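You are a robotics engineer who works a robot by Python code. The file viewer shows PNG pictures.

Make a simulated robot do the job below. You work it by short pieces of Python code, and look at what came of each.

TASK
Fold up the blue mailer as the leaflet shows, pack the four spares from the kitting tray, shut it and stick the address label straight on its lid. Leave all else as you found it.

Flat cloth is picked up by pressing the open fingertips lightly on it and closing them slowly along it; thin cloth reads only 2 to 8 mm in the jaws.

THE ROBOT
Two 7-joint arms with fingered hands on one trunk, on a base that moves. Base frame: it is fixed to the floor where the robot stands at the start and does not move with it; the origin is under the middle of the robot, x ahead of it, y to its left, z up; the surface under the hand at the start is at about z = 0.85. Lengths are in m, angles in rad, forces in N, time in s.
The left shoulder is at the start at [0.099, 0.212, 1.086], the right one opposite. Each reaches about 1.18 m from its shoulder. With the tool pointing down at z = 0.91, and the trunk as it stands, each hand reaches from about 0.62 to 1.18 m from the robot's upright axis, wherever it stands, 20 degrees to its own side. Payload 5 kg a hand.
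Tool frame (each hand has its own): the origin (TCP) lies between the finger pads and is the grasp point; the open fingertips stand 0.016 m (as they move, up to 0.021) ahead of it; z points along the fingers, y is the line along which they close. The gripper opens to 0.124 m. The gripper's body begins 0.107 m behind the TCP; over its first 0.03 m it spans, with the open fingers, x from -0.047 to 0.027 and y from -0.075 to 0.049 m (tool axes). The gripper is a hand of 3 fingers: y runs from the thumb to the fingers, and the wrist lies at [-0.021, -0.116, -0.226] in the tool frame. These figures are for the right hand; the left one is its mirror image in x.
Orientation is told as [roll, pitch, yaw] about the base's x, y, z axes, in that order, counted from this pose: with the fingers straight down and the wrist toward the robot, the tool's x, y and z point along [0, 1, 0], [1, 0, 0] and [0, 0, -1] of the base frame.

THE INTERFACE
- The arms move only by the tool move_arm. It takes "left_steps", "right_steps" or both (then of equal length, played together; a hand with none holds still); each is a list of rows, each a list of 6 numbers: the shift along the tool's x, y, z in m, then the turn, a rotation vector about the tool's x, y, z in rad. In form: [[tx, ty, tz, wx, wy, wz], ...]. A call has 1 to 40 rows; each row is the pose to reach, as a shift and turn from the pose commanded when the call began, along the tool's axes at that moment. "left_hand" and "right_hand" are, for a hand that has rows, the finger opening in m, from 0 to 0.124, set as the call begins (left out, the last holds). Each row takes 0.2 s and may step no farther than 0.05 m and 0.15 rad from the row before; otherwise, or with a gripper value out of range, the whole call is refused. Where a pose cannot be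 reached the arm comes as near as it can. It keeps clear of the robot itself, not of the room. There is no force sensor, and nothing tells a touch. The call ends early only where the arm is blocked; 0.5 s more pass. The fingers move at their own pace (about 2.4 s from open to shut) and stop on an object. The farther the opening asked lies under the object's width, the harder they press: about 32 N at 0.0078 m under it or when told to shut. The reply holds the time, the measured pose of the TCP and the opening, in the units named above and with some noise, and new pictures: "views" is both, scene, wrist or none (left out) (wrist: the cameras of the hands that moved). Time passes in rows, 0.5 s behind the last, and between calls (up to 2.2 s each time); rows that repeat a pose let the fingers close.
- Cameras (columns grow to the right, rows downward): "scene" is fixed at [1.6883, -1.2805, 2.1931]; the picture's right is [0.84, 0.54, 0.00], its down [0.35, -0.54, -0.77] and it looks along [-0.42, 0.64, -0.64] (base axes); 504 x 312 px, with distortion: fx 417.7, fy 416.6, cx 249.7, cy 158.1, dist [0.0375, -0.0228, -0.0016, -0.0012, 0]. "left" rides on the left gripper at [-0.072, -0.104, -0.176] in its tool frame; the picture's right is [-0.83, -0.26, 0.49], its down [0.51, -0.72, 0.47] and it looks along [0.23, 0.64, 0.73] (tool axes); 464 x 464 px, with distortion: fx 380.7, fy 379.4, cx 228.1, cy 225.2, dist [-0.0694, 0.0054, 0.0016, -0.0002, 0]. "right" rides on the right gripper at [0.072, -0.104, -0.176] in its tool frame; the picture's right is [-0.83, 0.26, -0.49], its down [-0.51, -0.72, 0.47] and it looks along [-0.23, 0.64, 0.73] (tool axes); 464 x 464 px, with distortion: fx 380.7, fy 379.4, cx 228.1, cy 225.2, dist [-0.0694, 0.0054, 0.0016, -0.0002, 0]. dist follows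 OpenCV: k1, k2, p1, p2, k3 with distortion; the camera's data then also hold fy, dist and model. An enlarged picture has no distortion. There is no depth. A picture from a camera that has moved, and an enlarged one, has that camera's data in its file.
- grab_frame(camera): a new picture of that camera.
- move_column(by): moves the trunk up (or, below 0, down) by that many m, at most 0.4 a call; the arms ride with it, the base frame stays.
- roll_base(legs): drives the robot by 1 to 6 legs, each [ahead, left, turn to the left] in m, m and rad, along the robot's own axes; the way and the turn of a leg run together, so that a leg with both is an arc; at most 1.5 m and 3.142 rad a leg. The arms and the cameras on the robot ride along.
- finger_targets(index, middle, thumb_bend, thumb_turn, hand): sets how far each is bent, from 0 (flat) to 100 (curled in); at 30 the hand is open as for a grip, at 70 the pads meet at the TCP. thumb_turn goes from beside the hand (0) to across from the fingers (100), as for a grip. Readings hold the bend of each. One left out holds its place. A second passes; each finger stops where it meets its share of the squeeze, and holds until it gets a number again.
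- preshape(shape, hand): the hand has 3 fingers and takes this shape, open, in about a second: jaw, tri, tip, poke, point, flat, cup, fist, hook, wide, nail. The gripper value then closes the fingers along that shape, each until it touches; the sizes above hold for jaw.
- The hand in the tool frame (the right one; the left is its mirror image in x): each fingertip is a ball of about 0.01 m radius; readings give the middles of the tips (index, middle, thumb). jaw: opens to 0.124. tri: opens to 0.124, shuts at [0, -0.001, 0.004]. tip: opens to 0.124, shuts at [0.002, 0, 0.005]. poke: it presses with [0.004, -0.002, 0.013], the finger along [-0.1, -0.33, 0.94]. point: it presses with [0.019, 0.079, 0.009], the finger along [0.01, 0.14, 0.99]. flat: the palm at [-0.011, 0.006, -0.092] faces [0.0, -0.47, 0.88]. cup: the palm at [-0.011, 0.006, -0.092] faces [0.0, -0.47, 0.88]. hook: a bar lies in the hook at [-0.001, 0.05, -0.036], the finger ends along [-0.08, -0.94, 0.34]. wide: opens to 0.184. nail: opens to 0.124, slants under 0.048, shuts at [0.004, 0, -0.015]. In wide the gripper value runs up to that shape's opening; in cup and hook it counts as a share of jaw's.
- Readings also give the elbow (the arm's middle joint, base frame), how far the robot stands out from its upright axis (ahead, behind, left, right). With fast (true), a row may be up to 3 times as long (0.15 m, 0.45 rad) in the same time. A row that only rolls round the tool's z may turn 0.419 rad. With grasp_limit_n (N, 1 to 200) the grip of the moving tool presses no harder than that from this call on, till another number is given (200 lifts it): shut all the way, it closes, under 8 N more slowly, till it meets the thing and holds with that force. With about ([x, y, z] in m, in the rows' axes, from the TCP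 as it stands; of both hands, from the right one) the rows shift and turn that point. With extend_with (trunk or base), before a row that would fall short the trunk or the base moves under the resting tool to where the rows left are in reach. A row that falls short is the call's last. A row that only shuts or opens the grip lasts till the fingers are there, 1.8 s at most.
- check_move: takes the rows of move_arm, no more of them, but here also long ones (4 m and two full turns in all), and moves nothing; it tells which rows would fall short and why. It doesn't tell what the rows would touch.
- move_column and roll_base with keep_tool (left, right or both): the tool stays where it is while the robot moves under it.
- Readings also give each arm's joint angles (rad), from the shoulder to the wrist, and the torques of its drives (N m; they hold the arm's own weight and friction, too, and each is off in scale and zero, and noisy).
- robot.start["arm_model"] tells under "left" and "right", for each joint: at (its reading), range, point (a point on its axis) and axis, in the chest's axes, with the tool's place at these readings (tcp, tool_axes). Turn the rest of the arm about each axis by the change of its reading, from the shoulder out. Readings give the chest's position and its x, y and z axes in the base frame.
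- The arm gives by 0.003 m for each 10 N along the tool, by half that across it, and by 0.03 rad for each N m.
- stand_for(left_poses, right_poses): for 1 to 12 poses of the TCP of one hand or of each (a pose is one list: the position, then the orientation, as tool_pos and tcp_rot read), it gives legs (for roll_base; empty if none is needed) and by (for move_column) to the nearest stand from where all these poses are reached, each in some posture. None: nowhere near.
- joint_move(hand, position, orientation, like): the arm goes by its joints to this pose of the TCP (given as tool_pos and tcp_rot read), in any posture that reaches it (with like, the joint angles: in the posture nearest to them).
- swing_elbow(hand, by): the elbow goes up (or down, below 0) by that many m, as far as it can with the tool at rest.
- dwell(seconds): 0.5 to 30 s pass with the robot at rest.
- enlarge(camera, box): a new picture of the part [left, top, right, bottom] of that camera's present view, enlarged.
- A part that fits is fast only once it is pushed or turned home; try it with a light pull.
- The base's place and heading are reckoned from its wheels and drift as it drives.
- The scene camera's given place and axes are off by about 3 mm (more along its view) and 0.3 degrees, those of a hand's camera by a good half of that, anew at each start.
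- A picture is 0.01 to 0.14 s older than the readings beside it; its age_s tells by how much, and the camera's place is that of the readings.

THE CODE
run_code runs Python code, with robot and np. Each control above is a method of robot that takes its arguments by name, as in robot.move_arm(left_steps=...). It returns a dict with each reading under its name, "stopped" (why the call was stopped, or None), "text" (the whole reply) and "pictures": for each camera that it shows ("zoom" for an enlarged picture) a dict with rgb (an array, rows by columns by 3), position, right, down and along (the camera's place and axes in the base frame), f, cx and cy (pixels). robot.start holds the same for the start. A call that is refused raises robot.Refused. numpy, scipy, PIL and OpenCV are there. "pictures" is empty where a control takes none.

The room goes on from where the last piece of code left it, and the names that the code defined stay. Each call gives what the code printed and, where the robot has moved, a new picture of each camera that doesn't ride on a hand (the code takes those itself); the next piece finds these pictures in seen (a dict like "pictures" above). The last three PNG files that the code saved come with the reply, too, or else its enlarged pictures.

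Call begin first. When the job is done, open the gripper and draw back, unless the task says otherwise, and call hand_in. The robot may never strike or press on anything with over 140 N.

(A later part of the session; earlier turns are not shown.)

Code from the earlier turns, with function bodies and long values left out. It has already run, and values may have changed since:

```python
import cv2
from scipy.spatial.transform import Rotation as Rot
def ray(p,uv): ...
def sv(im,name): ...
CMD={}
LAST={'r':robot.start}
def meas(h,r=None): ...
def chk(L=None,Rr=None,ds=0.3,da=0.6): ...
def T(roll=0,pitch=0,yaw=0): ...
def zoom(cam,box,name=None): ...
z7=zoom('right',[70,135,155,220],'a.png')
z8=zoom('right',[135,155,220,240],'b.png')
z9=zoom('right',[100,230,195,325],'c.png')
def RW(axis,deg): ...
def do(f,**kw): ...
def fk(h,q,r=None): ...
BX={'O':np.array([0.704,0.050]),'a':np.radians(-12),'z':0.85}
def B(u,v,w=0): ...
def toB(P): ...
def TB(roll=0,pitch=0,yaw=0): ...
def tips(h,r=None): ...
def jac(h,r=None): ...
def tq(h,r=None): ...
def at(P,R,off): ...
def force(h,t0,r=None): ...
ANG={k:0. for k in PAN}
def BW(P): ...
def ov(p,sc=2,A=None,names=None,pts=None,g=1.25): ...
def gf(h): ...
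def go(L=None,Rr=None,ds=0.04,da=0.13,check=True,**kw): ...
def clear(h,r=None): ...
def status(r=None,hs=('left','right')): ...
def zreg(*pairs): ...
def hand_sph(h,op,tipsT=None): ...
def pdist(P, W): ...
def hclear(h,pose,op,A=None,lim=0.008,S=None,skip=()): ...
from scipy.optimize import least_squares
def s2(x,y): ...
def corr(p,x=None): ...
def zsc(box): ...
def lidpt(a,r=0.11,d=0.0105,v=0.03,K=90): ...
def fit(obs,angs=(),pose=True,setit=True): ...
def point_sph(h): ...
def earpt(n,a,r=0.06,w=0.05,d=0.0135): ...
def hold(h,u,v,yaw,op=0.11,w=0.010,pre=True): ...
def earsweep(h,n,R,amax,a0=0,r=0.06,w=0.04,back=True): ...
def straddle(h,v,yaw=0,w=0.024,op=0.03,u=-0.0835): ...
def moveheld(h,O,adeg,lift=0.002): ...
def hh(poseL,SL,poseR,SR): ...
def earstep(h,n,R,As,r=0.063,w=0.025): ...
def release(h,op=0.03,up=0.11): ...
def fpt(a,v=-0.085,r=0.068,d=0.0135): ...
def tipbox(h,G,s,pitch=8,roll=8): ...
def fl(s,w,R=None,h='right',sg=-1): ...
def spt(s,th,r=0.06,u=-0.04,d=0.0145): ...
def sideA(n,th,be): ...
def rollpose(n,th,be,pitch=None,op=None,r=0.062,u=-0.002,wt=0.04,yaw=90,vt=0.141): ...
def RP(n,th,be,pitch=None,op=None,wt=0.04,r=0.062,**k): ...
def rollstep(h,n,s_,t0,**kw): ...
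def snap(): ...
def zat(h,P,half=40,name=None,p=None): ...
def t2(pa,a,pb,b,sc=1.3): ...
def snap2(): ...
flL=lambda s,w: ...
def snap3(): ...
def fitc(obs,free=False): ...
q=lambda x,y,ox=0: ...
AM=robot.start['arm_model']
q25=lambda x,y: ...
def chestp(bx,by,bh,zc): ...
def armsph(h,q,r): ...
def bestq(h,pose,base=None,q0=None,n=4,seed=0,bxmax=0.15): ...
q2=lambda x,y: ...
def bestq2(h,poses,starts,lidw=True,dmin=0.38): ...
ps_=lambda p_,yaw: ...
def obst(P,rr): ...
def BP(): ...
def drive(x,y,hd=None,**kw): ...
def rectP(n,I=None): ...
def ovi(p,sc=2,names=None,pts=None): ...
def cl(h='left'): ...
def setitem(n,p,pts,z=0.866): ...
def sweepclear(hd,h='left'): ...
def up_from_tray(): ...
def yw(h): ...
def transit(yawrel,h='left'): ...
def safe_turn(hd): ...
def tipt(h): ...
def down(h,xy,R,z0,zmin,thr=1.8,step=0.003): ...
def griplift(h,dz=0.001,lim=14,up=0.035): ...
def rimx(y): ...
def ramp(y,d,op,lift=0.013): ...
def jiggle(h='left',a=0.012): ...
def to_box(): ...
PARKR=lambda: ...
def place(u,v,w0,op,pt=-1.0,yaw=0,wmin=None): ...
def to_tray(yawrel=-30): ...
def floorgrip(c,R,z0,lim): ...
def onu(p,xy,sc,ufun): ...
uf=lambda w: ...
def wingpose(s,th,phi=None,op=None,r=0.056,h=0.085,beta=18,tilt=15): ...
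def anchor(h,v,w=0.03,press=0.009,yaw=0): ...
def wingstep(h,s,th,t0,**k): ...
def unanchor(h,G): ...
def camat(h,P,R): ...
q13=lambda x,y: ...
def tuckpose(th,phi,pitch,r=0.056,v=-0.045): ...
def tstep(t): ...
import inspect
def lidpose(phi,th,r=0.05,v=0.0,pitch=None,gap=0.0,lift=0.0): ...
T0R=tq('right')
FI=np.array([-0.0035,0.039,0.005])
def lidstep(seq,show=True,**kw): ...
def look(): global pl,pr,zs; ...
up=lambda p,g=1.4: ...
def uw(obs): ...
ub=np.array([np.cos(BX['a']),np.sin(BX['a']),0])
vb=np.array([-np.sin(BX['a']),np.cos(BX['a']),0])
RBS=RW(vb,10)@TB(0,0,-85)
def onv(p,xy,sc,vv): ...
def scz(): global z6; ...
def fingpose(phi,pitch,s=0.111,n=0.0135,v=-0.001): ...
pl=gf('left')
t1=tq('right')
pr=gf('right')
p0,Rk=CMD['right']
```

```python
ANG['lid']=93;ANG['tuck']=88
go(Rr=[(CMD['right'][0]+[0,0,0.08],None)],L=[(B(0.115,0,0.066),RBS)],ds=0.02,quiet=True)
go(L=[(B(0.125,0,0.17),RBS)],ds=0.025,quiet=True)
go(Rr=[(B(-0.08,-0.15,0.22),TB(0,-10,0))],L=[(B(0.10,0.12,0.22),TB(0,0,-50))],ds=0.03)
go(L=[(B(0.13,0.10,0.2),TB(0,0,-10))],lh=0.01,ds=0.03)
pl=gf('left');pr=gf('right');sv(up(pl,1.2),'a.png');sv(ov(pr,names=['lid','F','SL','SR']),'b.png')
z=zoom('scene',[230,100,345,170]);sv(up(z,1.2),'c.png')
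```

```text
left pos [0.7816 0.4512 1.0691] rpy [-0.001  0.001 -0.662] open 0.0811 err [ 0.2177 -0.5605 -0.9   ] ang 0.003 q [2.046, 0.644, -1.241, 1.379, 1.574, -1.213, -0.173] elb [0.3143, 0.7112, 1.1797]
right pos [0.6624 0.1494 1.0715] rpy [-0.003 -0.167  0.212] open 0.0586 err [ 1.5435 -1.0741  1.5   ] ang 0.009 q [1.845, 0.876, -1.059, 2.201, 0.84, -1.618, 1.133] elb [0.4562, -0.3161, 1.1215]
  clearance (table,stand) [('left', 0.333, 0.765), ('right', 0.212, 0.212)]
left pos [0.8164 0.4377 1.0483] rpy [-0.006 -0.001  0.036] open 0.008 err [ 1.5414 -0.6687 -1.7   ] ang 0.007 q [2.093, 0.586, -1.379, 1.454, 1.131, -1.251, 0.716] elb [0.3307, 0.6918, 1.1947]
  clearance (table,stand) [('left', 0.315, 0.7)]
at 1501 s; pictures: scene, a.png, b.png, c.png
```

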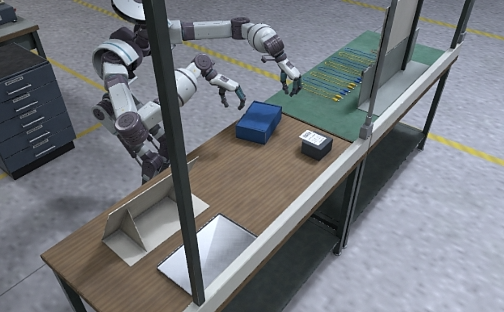

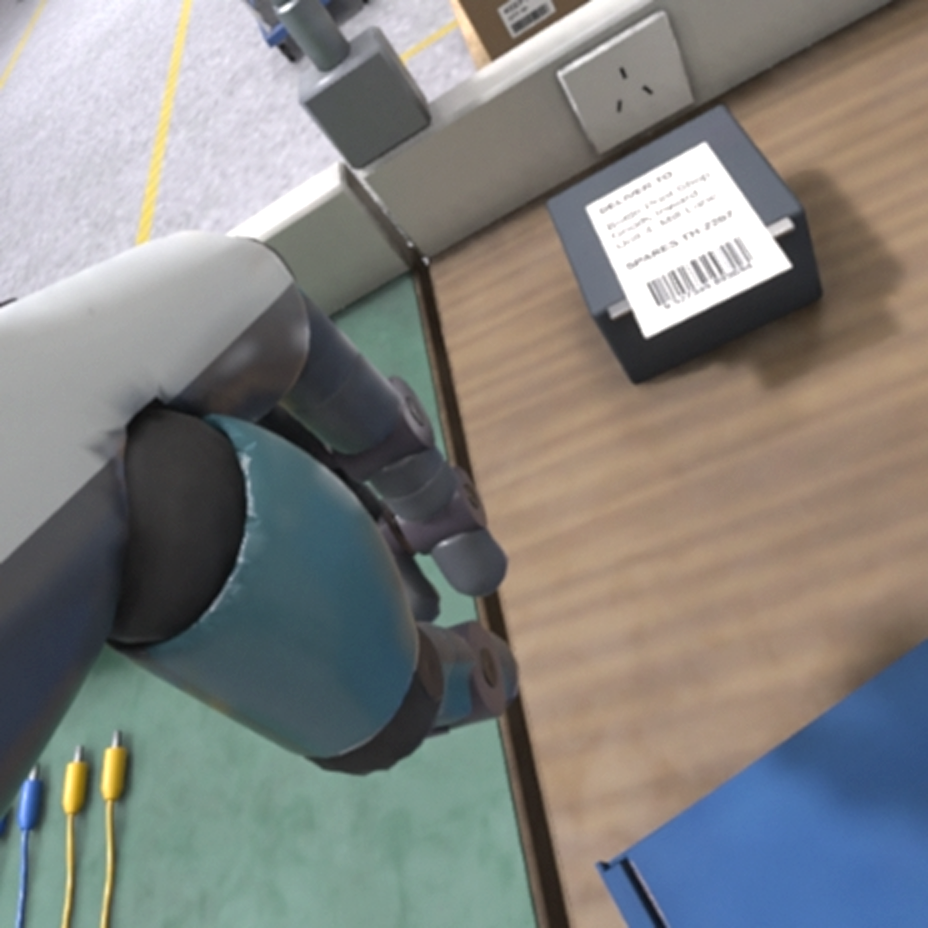

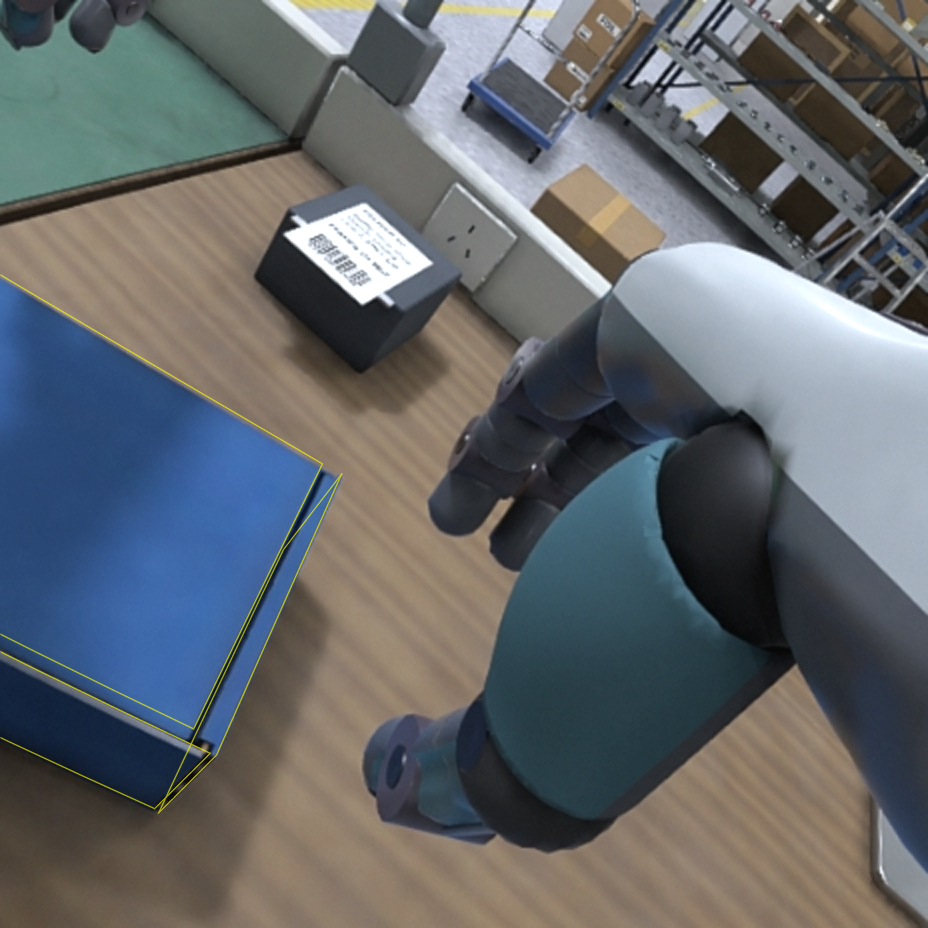

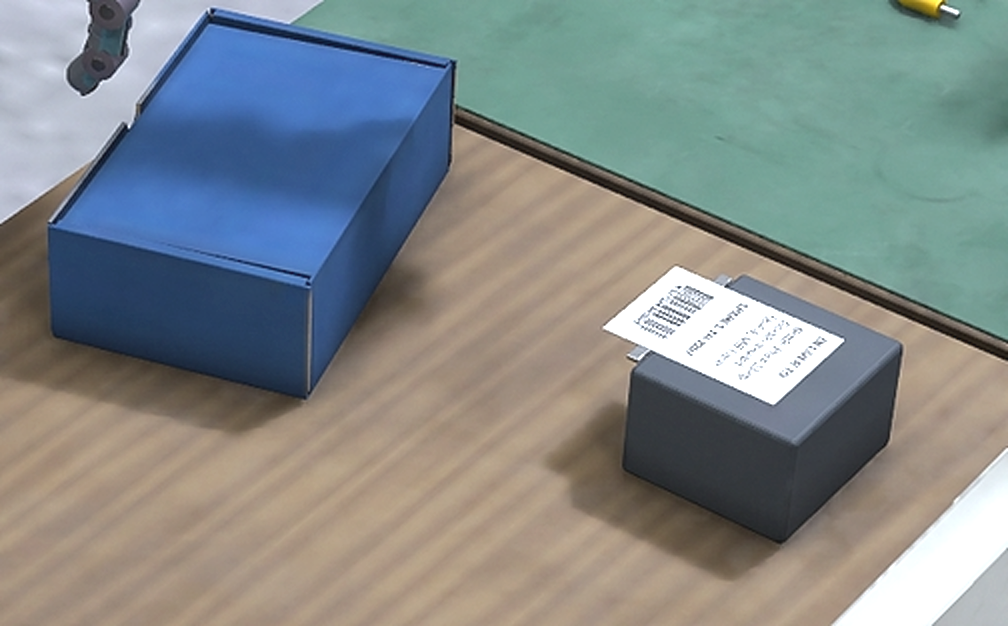

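```python
za=zoom('left',[260,35,430,205]);zb=zoom('right',[115,75,240,200])
sv(up(za,1.2),'a.png');sv(up(zb,1.2),'b.png')
z=zoom('scene',[292,122,342,166]);sv(up(z,1.2),'c.png');z6=z
```

```text
at 1501 s; pictures: a.png, b.png, c.png
```

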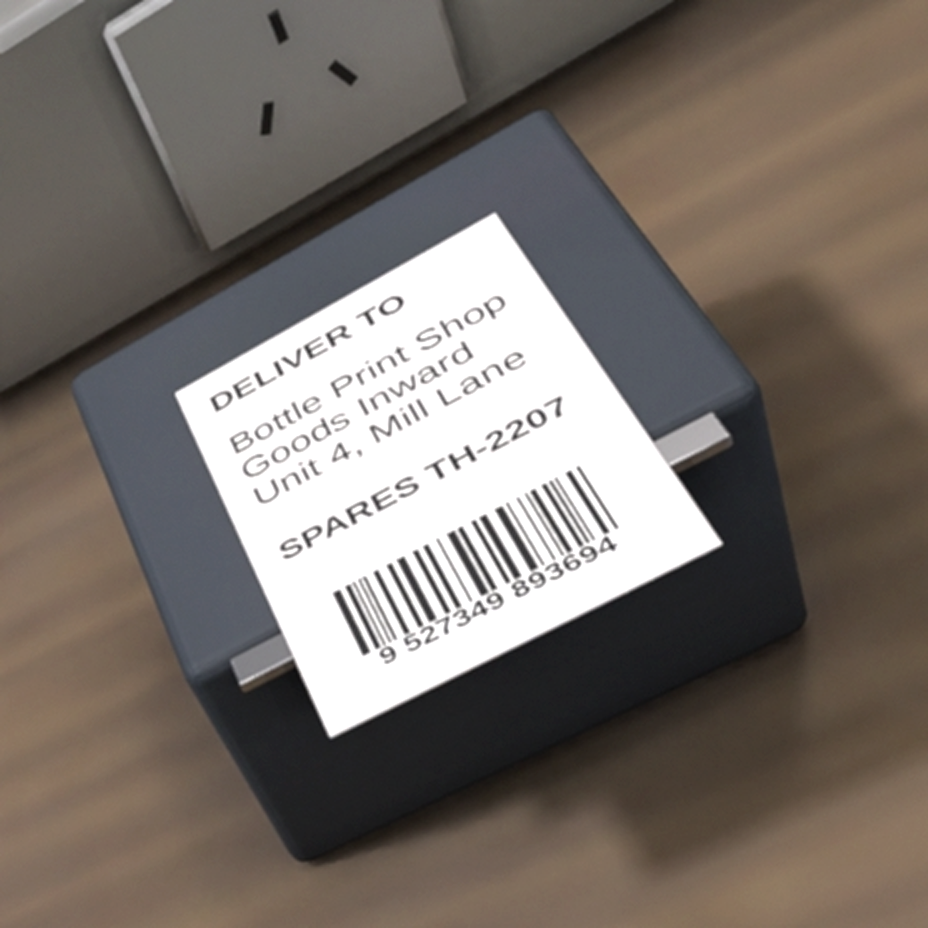

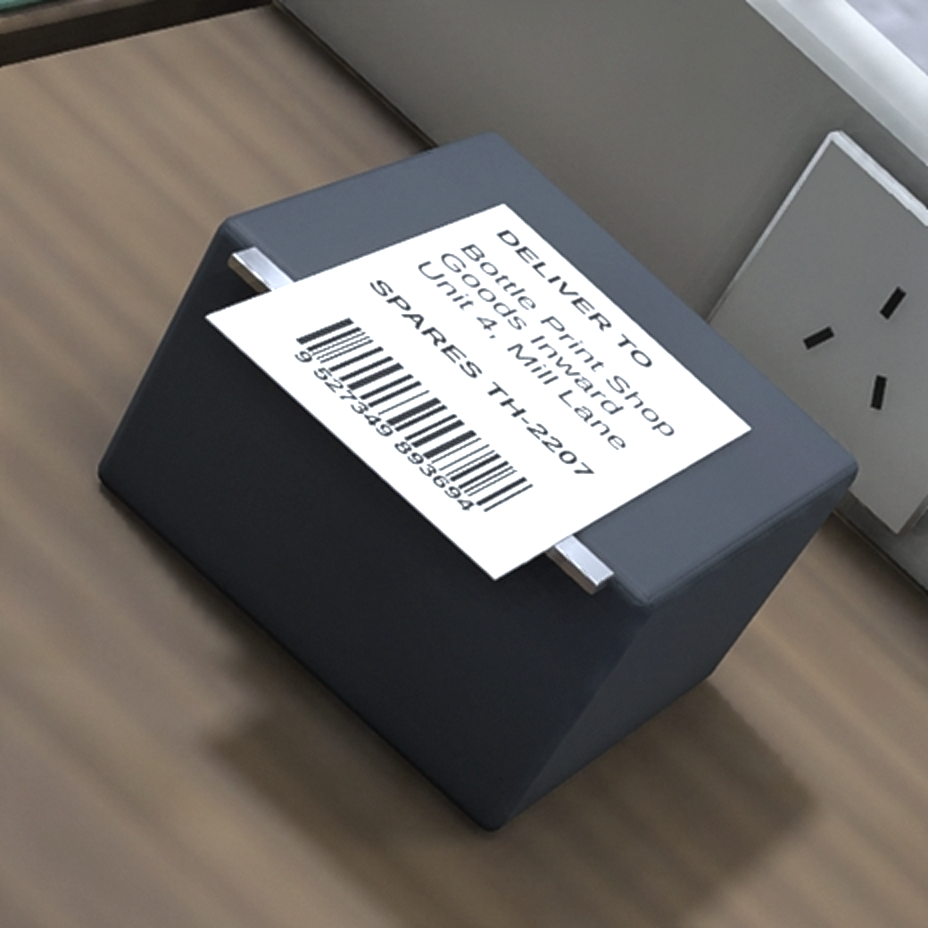

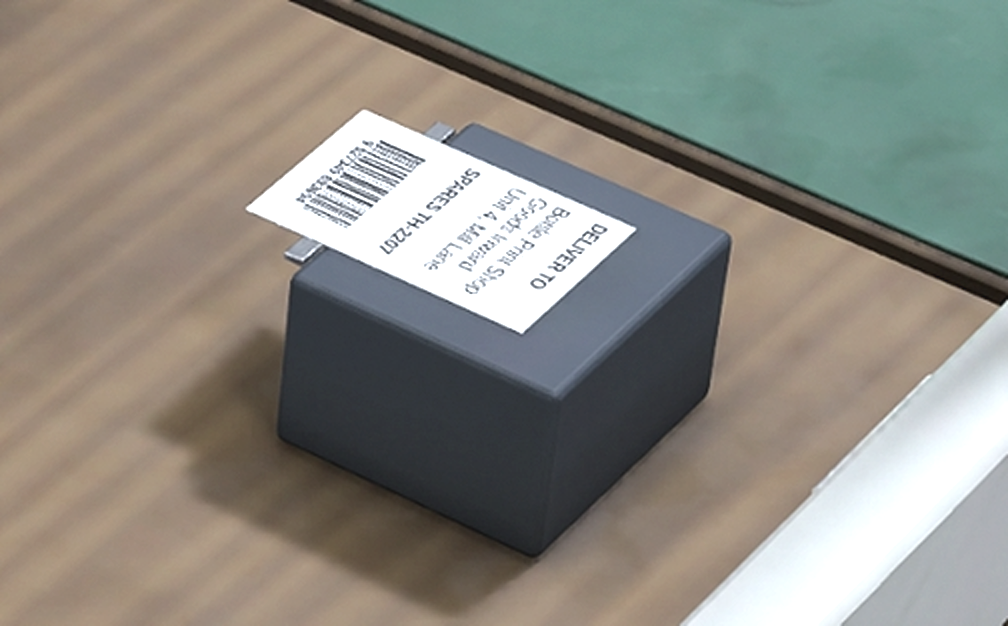

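```python
def tn(obs):
    Am=np.zeros((3,3));b=np.zeros(3);L=[]
    for p,xy in obs:
        o,v=ray(p,q2(*xy));v=v/np.linalg.norm(v);M=np.eye(3)-np.outer(v,v);Am+=M;b+=M@o;L.append((o,M))
    x=np.linalg.solve(Am,b);return x,[round(float(np.linalg.norm(M@(x-o)))*1000,1) for o,M in L]
pts={'NL':[(330,739),(205,317),(363,109)],'NR':[(723,544),(496,580),(246,209)],'FR':[(496,212),(751,428),(522,333)],'FL':[(175,393),(505,204),(636,229)],
'barL':[(240,685),(232,255),(438,122)],'barR':[(733,437),(597,585),(285,255)],'botL':[(303,860),(99,474),None],'botR':[(805,626),(492,829),(280,438)]}
LB={}
for n,(a,b,c) in pts.items():
    x,e=tn([(za,a),(zb,b)]);LB[n]=x
    y,e2=tn([(za,a),(zb,b),(z6,c)]) if c else (x,0)
    print(n,x.round(4),e,y.round(4),e2)
for a,b in[('NL','NR'),('FL','FR'),('NL','FL'),('NR','FR')]:
    d=LB[b]-LB[a];print(a,b,np.linalg.norm(d).round(4),np.degrees(np.arctan2(d[1],d[0])).round(1))
```

```text
NL [0.9774 0.3491 0.9231] [0.2, 0.2] [0.9808 0.3507 0.922 ] [2.6, 1.1, 3.6]
NR [0.9701 0.2726 0.9239] [0.2, 0.2] [0.9734 0.2736 0.9227] [2.4, 1.0, 3.2]
FR [1.0845 0.2627 0.9238] [0.6, 0.6] [1.0879 0.2633 0.9226] [1.7, 1.0, 2.2]
FL [1.0936 0.339  0.9223] [0.1, 0.1] [1.0957 0.3399 0.922 ] [1.5, 0.9, 2.4]
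barL [1.0035 0.3588 0.9216] [0.2, 0.2] [1.0068 0.3603 0.9206] [2.3, 1.1, 3.3]
barR [0.9918 0.2589 0.9239] [0.2, 0.2] [0.9967 0.2595 0.9213] [2.6, 0.6, 2.8]
botL [1.0115 0.3657 0.851 ] [0.1, 0.1] [1.0115 0.3657 0.851 ] 0
botR [1.0004 0.2495 0.8516] [0.3, 0.3] [1.0056 0.2502 0.8482] [2.9, 0.4, 3.3]
NL NR 0.0768 -95.4
FL FR 0.0768 -96.8
NL FL 0.1167 -5.0
NR FR 0.1148 -4.9
at 1501 s; pictures: none, as the robot has not moved
```

```python
am=robot.start['arm_model']
for h in('left','right'):
    print(h,[ (np.round(j['range'],2).tolist(),np.round(j['axis'],2).tolist(),np.round(j['point'],3).tolist(),round(j['at'],2)) for j in am[h]['joints']] if 'joints' in am[h] else am[h])
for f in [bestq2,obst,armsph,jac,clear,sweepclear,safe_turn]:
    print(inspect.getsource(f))
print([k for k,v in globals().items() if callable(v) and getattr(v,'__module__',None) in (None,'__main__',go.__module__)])
```

```text
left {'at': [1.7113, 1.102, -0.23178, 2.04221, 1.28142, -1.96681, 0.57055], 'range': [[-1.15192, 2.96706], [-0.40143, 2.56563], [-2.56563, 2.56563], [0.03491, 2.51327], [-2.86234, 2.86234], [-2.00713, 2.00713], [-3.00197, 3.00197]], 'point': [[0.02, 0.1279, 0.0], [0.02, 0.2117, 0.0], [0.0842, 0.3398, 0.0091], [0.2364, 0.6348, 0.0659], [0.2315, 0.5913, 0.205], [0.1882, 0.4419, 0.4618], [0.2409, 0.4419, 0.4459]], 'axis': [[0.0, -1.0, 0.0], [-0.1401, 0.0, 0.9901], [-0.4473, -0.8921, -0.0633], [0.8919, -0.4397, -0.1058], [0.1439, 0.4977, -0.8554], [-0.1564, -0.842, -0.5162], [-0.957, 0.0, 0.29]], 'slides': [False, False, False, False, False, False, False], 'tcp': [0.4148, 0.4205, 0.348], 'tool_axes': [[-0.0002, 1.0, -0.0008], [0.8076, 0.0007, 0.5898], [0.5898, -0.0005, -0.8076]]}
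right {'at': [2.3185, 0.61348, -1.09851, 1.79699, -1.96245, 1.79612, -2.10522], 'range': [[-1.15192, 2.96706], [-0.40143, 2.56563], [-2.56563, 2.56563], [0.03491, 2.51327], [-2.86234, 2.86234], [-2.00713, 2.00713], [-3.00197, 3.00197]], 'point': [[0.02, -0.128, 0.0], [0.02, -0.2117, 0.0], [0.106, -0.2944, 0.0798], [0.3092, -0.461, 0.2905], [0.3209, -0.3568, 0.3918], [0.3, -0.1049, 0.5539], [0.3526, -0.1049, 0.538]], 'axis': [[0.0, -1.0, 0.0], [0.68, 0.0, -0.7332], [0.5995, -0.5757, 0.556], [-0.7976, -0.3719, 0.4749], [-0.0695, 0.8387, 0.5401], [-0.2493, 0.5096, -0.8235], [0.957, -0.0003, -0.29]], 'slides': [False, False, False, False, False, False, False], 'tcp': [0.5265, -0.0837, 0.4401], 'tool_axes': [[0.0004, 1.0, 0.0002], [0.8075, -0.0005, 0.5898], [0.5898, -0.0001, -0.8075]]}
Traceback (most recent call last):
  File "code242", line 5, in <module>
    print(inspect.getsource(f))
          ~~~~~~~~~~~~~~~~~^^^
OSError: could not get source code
at 1501 s; pictures: none, as the robot has not moved
```

```python
def RU(yaw,al=0,roll=0):
    # palm up: tool z along heading yaw (deg), tipped down by al; y (fingers) below
    R=np.array([[0,0,1],[-1,0,0],[0,-1,0]],float)
    return RW([0,0,1],yaw)@RW([0,1,0],al)@RW([1,0,0],roll)@R
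print(np.linalg.det(RU(0)),RU(0))
def ikq(h,pose,q0,r=None,w=0.02):
    lo,hi=np.array(AM[h]['range']).T;q0=np.array(q0,float)
    def f(q):
        tcp,Rt,_,_=fk(h,q,r);return np.r_[(tcp-pose[0])*10,2*Rot.from_matrix(Rt@pose[1].T).as_rotvec(),w*(q-q0)]
    s=least_squares(f,q0.clip(lo+.02,hi-.02),bounds=(lo+.01,hi-.01));return s.x,np.abs(s.fun[:6]).max()/10
LN=(LB['NL']+LB['NR'])/2;LF=(LB['FL']+LB['FR'])/2;LYAW=-5.4;ld=np.array([np.cos(np.radians(LYAW)),np.sin(np.radians(LYAW)),0])
abx=np.degrees(BX['a'])
poses={'pick':(LN+ld*0.008,RU(LYAW,3)),'pre':(LN-ld*0.04,RU(LYAW,3)),'high':(LN-ld*0.12+[0,0,0.15],RU(LYAW,15)),'place':(B(-0.043,-0.021,0.122),RU(abx,23)),'roll':(B(-0.05,-0.12,0.33),RU(abx,20))}
for n,P in poses.items():
    q,e=ikq('right',P,[1.9,0.6,-1.2,1.6,0.7,-1.2,-2.0]);Pp,rr,_,_=armsph('right',q,LAST['r'])
    print(n,q.round(2),'%.4f'%e,{k:round(float(v),3) for k,v in obst(Pp,rr).items()},fk('right',q)[2][3].round(2),hclear('right',P,0.02 if n!='place' else 0.0,None,0.012))
```

```text
1.0 [[ 0.  0.  1.]
 [-1.  0.  0.]
 [ 0. -1.  0.]]
pick [ 1.82  0.24 -1.38  1.13  0.44 -1.26 -1.82] 0.0000 {'stand': 0.263, 'post': 0.823, 'rail': 0.281, 'lid': 0.017, 'table': 0.095} [ 0.53 -0.02  1.07] idxT/disp:-10 midT/disp:-10 mid2/disp:-3 idx2/disp:-1 thT/disp:3
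pre [ 1.8   0.28 -1.39  1.29  0.41 -1.37 -1.76] 0.0000 {'stand': 0.244, 'post': 0.808, 'rail': 0.329, 'lid': -0.018, 'table': 0.095} [ 0.53 -0.04  1.06] palm/K:-3 palm/lid:-2
high [ 1.98  0.31 -1.29  1.48  0.77 -1.68 -1.81] 0.0000 {'stand': 0.254, 'post': 0.79, 'rail': 0.431, 'lid': 0.156, 'table': 0.231} [ 0.54 -0.05  1.15] 
place [ 1.85  0.54 -1.34  2.04  0.89 -1.68 -1.75] 0.0000 {'stand': 0.173, 'post': 0.728, 'rail': 0.567, 'lid': 0.085, 'table': 0.176} [ 0.52 -0.16  1.09] idx2/F:3 mid2/F:3 idx1/F:5 mid1/F:5 idx2/lid:8 mid2/lid:8 mid2/tuck:9 idx2/tuck:9
roll [ 2.1   0.71 -1.16  2.09  1.2  -1.79 -1.88] 0.0000 {'stand': 0.21, 'post': 0.692, 'rail': 0.612, 'lid': 0.279, 'table': 0.291} [ 0.5  -0.24  1.21]
at 1501 s; pictures: none, as the robot has not moved
```

```python
O_old=BX['O'].copy();BX['O']=O_old+np.array([0.015,-0.22])
poses={'pick':(LN+ld*0.008,RU(LYAW,3)),'pre':(LN-ld*0.05,RU(LYAW,3)),'high':(LN-ld*0.12+[0,0,0.15],RU(LYAW,15)),'place':(B(-0.043,-0.021,0.122),RU(abx,23))}
for h,q0 in(('right',[1.9,0.6,-1.2,1.6,0.7,-1.2,-2.0]),('left',[2.0,0.6,-1.3,1.5,1.0,-1.2,-2.3])):
  for n,P in poses.items():
    q,e=ikq(h,P,q0);Pp,rr,_,_=armsph(h,q,LAST['r'])
    print(h,n,q.round(2),'%.4f'%e,{k:round(float(v),3) for k,v in obst(Pp,rr).items()},fk(h,q)[2][3].round(2),hclear(h,P,0.02 if n!='place' else 0.0,None,0.03 if n!='place' else 0.004))
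for h,q0,yw_ in(('right',[1.9,0.6,-1.2,1.6,0.7,-1.2,1.0],80),('left',[2.0,0.2,-1.2,0.8,1.8,-1.5,-1],-80)):
    P=(B(0.05,-0.021,0.1),TB(0,0,yw_));q,e=ikq(h,P,q0);Pp,rr,_,_=armsph(h,q,LAST['r'])
    print(h,'pin',q.round(2),'%.4f'%e,{k:round(float(v),3) for k,v in obst(Pp,rr).items()},fk(h,q)[2][3].round(2))
BX['O']=O_old
```

```text
right pick [ 1.82  0.24 -1.38  1.13  0.44 -1.26 -1.82] 0.0000 {'stand': 0.263, 'post': 0.823, 'rail': 0.281, 'lid': 0.064, 'table': 0.095} [ 0.53 -0.02  1.07] idxT/disp:-10 midT/disp:-10 mid2/disp:-3 idx2/disp:-1 thT/disp:3 th2/disp:14 idx1/table:14 idx2/table:14 mid1/table:14 mid2/table:14 mid1/disp:27 palm/table:28 idx1/disp:29
right pre [ 1.8   0.29 -1.39  1.32  0.41 -1.39 -1.75] 0.0000 {'stand': 0.241, 'post': 0.806, 'rail': 0.339, 'lid': 0.058, 'table': 0.095} [ 0.53 -0.05  1.06] idx1/table:14 idx2/table:14 mid1/table:14 mid2/table:14 palm/table:28
right high [ 1.98  0.31 -1.29  1.48  0.77 -1.68 -1.81] 0.0000 {'stand': 0.254, 'post': 0.79, 'rail': 0.431, 'lid': 0.181, 'table': 0.231} [ 0.54 -0.05  1.15] 
right place [ 1.8   1.04 -1.28  2.24  0.98 -1.48 -1.97] 0.0000 {'stand': 0.229, 'post': 0.708, 'rail': 0.531, 'lid': 0.085, 'table': 0.189} [ 0.41 -0.37  1.12] idx2/F:3 mid2/F:3
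left pick [ 1.84  0.28 -1.42  1.19  0.71 -0.86 -2.31] 0.0000 {'stand': 0.535, 'post': 0.974, 'rail': 0.281, 'lid': 0.056, 'table': 0.091} [0.4  0.56 1.07] idxT/disp:-10 midT/disp:-10 idx2/disp:-3 mid2/disp:-0 thT/disp:3 th2/disp:14 idx1/table:14 idx2/table:14 mid1/table:14 mid2/table:14 idx1/disp:28 palm/table:28
left pre [ 1.8   0.38 -1.42  1.42  0.63 -0.95 -2.22] 0.0000 {'stand': 0.543, 'post': 0.998, 'rail': 0.339, 'lid': 0.052, 'table': 0.091} [0.37 0.61 1.06] idx1/table:14 idx2/table:14 mid1/table:14 mid2/table:14 palm/table:28
left high [ 2.03  0.45 -1.35  1.59  1.02 -1.3  -2.3 ] 0.0000 {'stand': 0.561, 'post': 1.021, 'rail': 0.431, 'lid': 0.185, 'table': 0.272} [0.37 0.64 1.16] 
left place [ 1.94  0.01 -1.46  1.69  0.89 -1.72 -1.56] 0.0000 {'stand': 0.296, 'post': 0.836, 'rail': 0.531, 'lid': 0.085, 'table': 0.188} [0.44 0.44 1.12] idx2/F:3 mid2/F:3
right pin [ 1.61  0.76 -0.8   1.45  1.65 -1.49 -0.84] 0.0000 {'stand': 0.117, 'post': 0.648, 'rail': 0.357, 'lid': 0.065, 'table': 0.134} [ 0.46 -0.28  1.04]
left pin [ 1.9   0.12 -1.27  1.21  1.52 -1.15 -0.4 ] 0.0000 {'stand': 0.359, 'post': 0.821, 'rail': 0.399, 'lid': 0.065, 'table': 0.203} [0.43 0.49 1.11]
at 1501 s; pictures: none, as the robot has not moved
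```

```python
RP_=RW(ub,-10)@TB(0,0,5)
print(hclear('left',(B(0,0.146,0.04),RP_),0.08,None,0.006))
go(L=[(B(0,0.175,0.16),RP_)],Rr=[(np.array([0.55,-0.08,1.13]),T(0,-15,10))],lh=0.08,ds=0.03,quiet=True)
go(L=[(B(0,0.165,0.04),RP_),(B(0,0.147,0.04),RP_)],ds=0.012,quiet=True)
print([toB(t).round(3) for t in tips('left')])
p0=CMD['left'][0];dd=np.array([0.014,-0.195,0])
go(L=[(p0+dd*0.5,RP_)],ds=0.008)
pl=gf('left');sv(up(pl,1.2),'a.png')
```

```text
idxT/SL:-1 thT/SL:-0 th2/SL:1 idx2/SL:2 idxT/eKL:4 thT/eFL:4 th2/eFL:6
[array([0.049, 0.141, 0.035]), array([0.047, 0.167, 0.03 ]), array([-0.051,  0.143,  0.036])]
left pos [0.6867 0.361  0.8898] rpy [-0.173  0.015  0.295] open 0.0805 err [ 1.7348  0.9164 -0.2   ] ang 0.002 q [1.861, 0.707, -1.435, 1.904, 0.815, -1.286, 1.393] elb [0.281, 0.7275, 1.1028]
  clearance (table,stand) [('left', 0.151, 0.632)]
at 1510 s; pictures: scene, a.png
```

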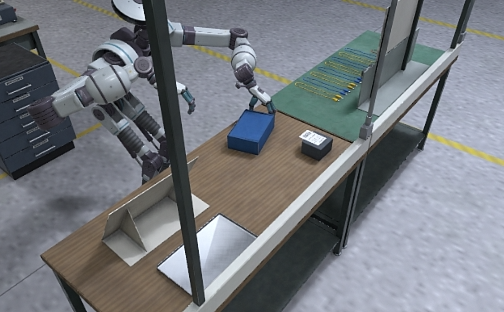

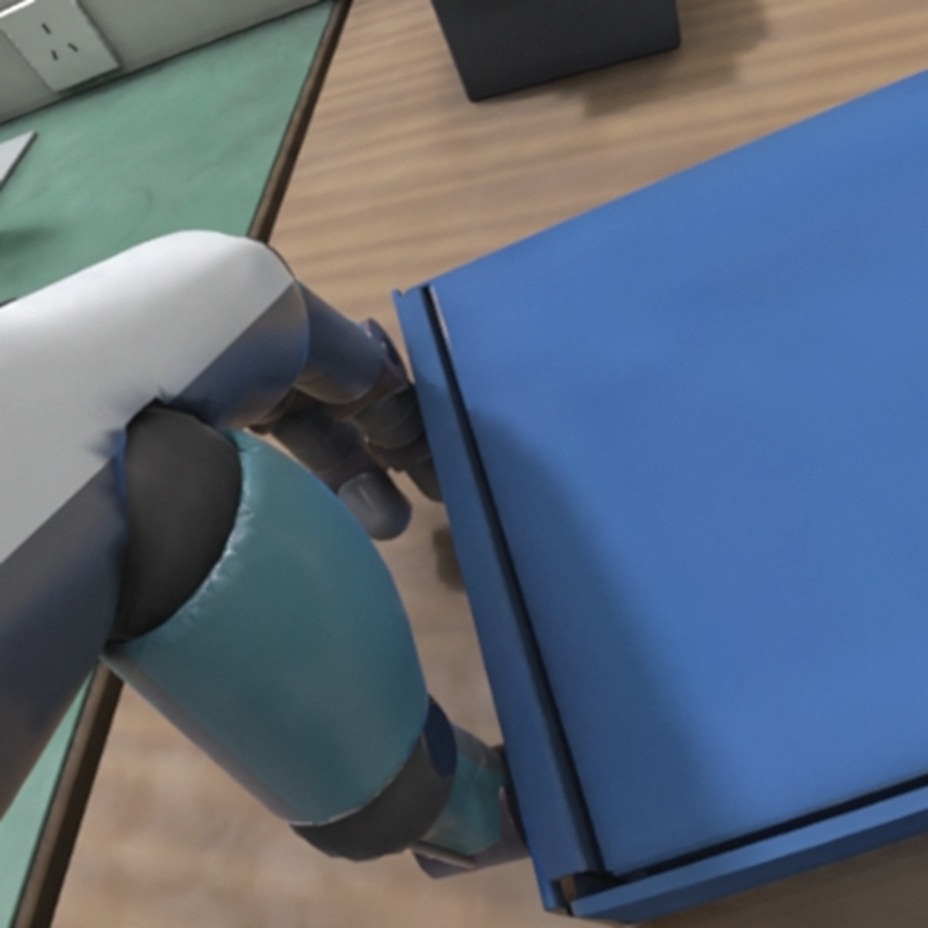

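```python
go(L=[(p0+dd,RP_)],ds=0.008,quiet=True)
BX['O']=BX['O']+dd[:2]
go(L=[(p0+dd+vb*0.02,RP_),(p0+dd+vb*0.03+[0,0,0.13],RP_)],ds=0.02,quiet=True)
go(L=[camat('left',B(-0.12,0.12,0.40),TB(0,20,-25))],lh=0.01,ds=0.03)
status()
pl=gf('left');pr=gf('right');nm=['lid','F','SL','SR'];sv(ov(pl,names=nm),'a.png');sv(ov(pr,names=nm),'b.png')
```

```text
left pos [0.6352 0.2718 1.0496] rpy [ 0.     0.349 -0.231] open 0.0121 err [ 2.2113 -1.2524  0.556 ] ang 0.002 q [2.093, 0.487, -1.326, 1.744, 1.388, -1.602, 0.784] elb [0.3622, 0.6542, 1.195]
  clearance (table,stand) [('left', 0.333, 0.561)]
left pos [0.6352 0.2718 1.0496] rpy [ 0.     0.349 -0.231] open 0.0121 err [ 2.2113 -1.2524  0.556 ] ang 0.002 q [2.093, 0.487, -1.326, 1.744, 1.388, -1.602, 0.784] elb [0.3622, 0.6542, 1.195]
right pos [ 0.5494 -0.0795  1.1289] rpy [ 0.    -0.264  0.173] open 0.0586 err [-0.6  0.5 -1.1] ang 0.003 q [1.763, 1.616, -0.843, 2.512, 1.141, -1.265, 1.019] elb [0.1821, -0.5081, 1.2125]
  clearance (table,stand) [('left', 0.333, 0.561), ('right', 0.379, 0.353)]
at 1516 s; pictures: scene, a.png, b.png
```

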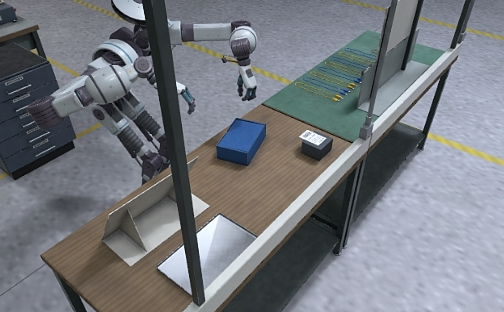

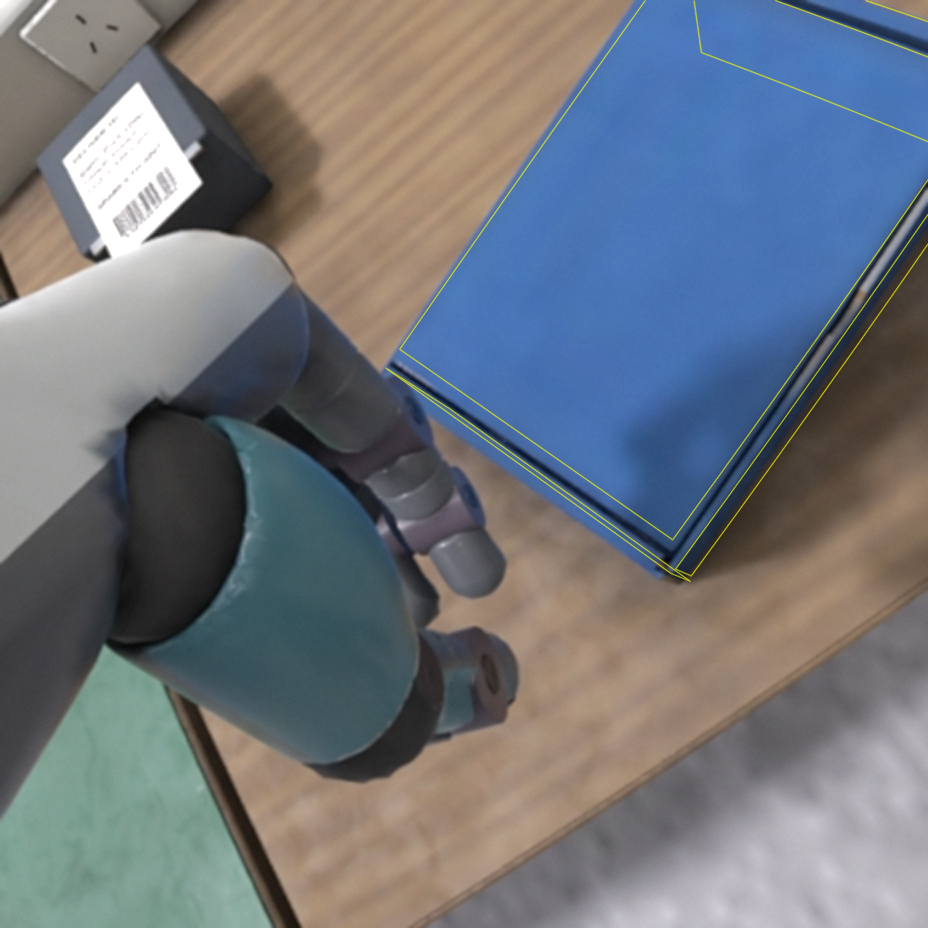

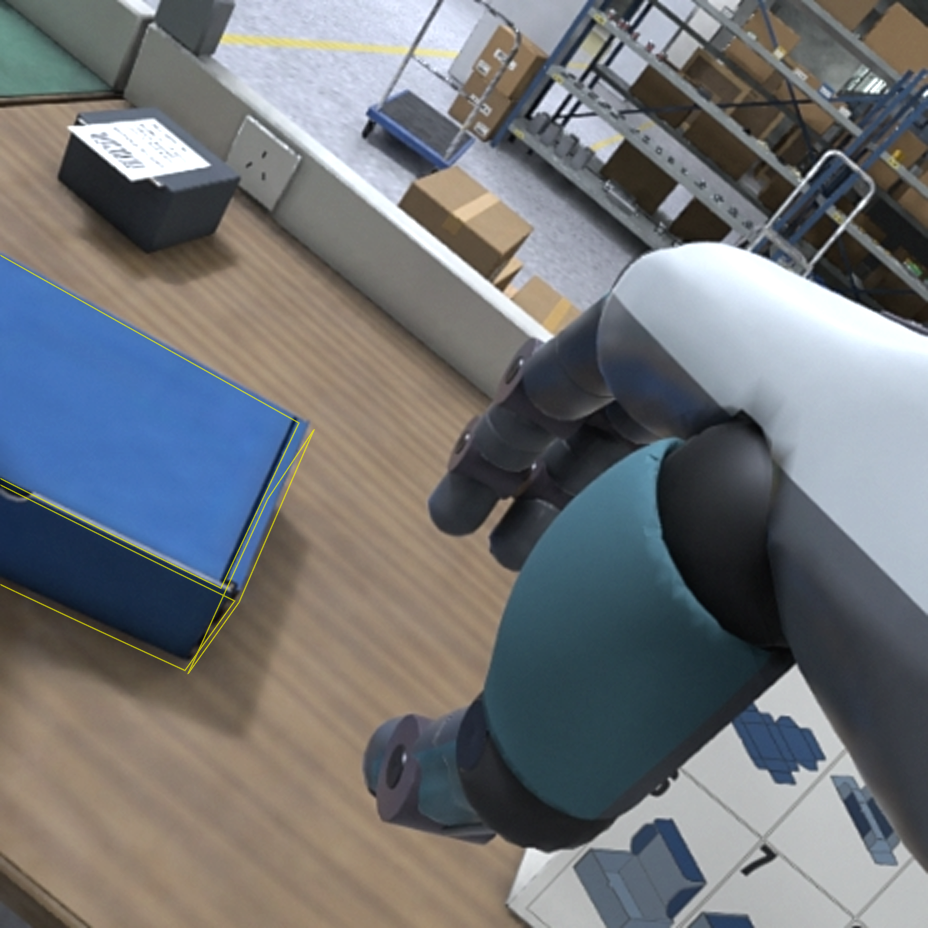

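```python
import os,glob
print(os.getcwd(),[(f,round(os.path.getmtime(f))%100000) for f in sorted(glob.glob('*.png'),key=os.path.getmtime)])
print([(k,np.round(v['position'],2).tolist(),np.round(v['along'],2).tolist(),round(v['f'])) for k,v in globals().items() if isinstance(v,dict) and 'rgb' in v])
```

```text
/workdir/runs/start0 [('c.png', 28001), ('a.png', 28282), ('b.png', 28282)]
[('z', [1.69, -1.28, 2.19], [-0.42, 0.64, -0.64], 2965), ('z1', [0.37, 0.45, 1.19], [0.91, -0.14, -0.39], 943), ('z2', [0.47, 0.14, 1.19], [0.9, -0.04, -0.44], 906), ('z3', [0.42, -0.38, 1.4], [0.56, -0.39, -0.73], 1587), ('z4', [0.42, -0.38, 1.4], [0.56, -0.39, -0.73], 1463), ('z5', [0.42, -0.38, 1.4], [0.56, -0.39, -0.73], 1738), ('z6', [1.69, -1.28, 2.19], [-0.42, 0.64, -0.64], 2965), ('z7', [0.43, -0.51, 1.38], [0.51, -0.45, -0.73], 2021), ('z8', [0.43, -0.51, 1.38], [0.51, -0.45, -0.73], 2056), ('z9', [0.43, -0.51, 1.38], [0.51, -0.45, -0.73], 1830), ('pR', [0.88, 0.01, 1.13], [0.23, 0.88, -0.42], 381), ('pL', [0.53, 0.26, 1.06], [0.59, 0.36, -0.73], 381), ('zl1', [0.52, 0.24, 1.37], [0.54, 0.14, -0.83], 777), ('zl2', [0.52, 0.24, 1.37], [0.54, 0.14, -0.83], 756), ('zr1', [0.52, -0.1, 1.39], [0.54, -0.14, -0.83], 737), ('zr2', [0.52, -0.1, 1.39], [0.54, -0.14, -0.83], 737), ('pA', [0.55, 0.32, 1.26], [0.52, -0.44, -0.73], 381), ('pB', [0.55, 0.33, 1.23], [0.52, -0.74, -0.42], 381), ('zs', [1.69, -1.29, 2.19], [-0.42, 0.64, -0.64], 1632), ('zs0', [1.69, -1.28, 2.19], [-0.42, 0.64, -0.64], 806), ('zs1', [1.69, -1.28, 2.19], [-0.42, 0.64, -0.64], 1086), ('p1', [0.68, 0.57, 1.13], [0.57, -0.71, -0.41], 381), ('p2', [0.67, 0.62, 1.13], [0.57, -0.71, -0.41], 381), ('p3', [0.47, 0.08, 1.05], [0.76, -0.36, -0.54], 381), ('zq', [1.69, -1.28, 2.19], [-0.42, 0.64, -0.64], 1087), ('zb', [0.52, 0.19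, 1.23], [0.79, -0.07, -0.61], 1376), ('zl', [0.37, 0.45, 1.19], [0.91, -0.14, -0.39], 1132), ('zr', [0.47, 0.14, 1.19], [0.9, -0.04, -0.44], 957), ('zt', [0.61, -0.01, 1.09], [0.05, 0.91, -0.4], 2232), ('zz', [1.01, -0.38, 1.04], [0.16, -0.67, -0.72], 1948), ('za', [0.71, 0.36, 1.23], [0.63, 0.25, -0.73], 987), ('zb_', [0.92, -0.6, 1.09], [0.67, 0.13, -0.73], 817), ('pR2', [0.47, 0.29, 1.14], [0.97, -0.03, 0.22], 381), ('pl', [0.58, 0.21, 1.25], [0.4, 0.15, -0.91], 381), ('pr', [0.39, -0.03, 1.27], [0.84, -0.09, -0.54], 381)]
at 1516 s; pictures: none, as the robot has not moved
```

```python
sv(up(z7,1.0),'a.png');sv(up(z8,1.0),'b.png');sv(up(z9,1.0),'c.png')
```

```text
at 1516 s; pictures: a.png, b.png, c.png
```

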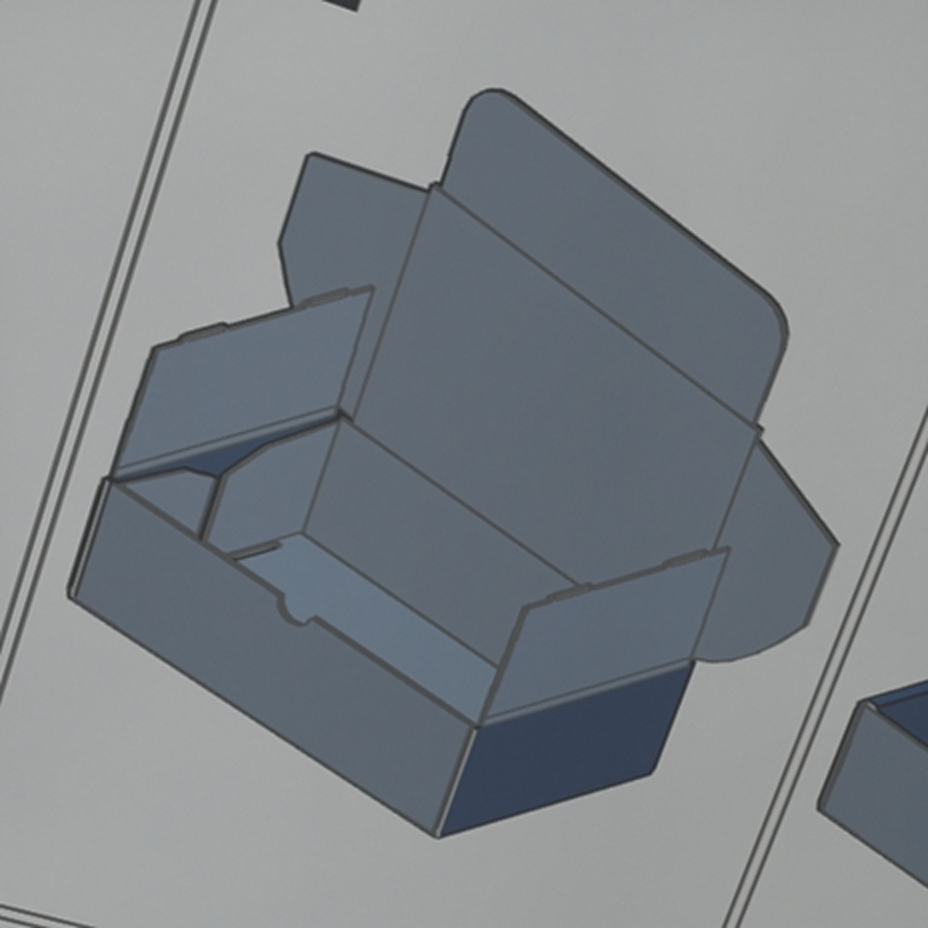

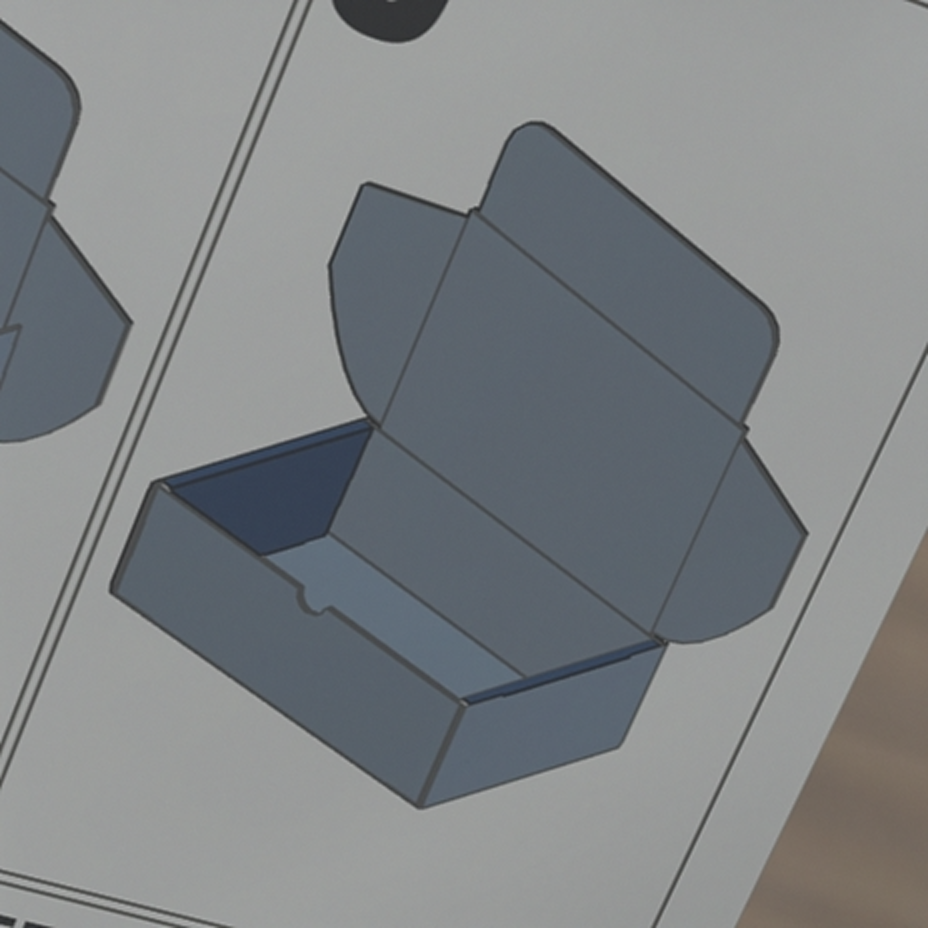

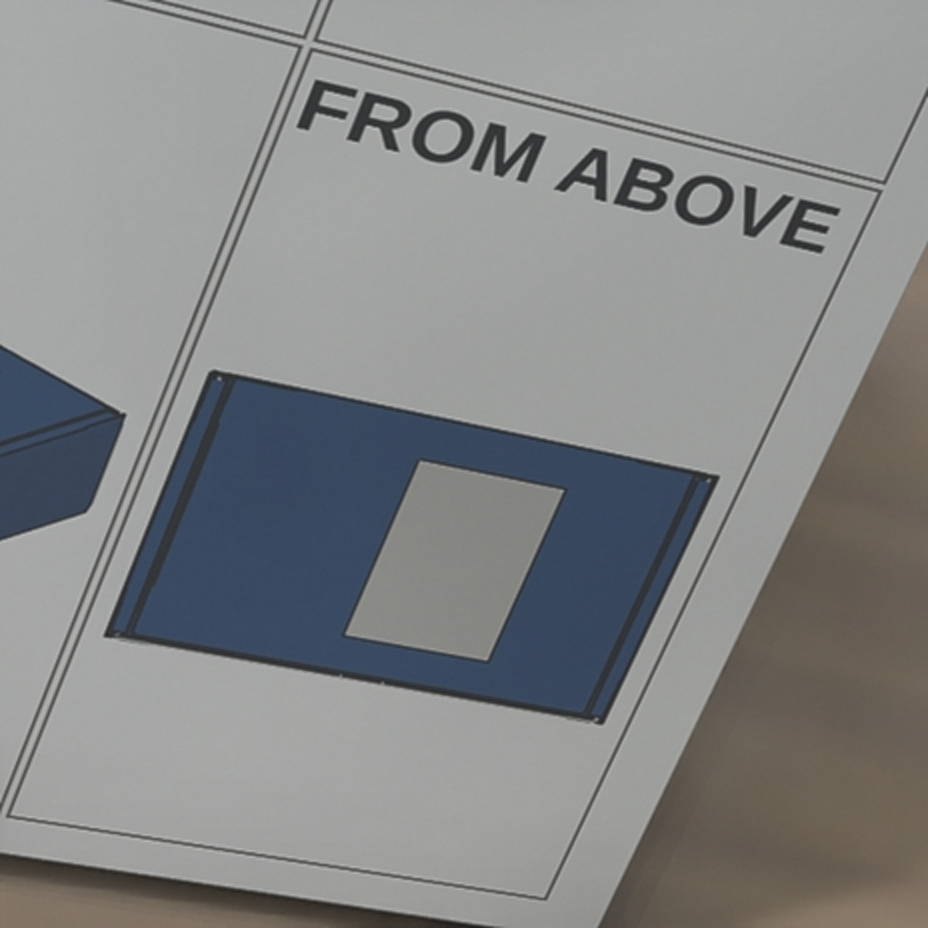

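```python
Hm=cv2.getPerspectiveTransform(np.float32([(211,372),(718,477),(602,723),(105,636)]),np.float32([(0.0845,0.1295),(0.0845,-0.1295),(-0.0845,-0.1295),(-0.0845,0.1295)]))
c=cv2.perspectiveTransform(np.float32([[(419,460),(567,489),(489,662),(344,635)]]),Hm)[0];print(c.round(4),c.mean(0))
# left hand out of the way, to view the label from the left
LV=camat('left',np.array([0.93,0.56,1.10]),T(0,-20,-85))
chk(L=[(np.array([0.72,0.45,1.12]),T(0,0,-45)),LV])
print(LV[0])
P1=(np.array([0.72,0.02,1.2]),T(0,-25,10))
print(ikq('right',P1,[1.9,0.6,-1.2,1.6,0.7,-1.2,1.0]))
P2=(np.array([0.76,0.10,1.16]),RU(0,25));print(ikq('right',P2,[1.9,0.6,-1.2,1.6,0.7,-1.2,-2.0]))
```

```text
[[ 0.058   0.0179]
 [ 0.0585 -0.0585]
 [-0.058  -0.0587]
 [-0.0575  0.0176]] [ 0.0003 -0.0204]
left hand would fall short: row 4 (row 4: the arm is stretched; short by 0.129 m and 0.297 rad; no clear posture reaches the last pose from here; it does with the base 0.2 m ahead and 0.0 to the left and the trunk moved by -0.15; with extend_with the robot looks for a place from which the rows are in reach)
left fingertips at the last pose, as now bent (base frame): [[1.01, 0.394, 0.971], [1.034, 0.394, 0.971], [1.015, 0.423, 0.962]]
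[1.0155 0.409  0.9702]
(array([ 1.996 ,  1.1646, -1.0399,  2.1807,  0.8655, -1.3611,  1.0022]), np.float64(9.066579551242349e-06))
(array([ 2.0664,  0.7809, -1.1492,  1.9154,  1.1908, -1.8129, -1.9288]), np.float64(9.440112478709763e-06))
at 1516 s; pictures: scene
```

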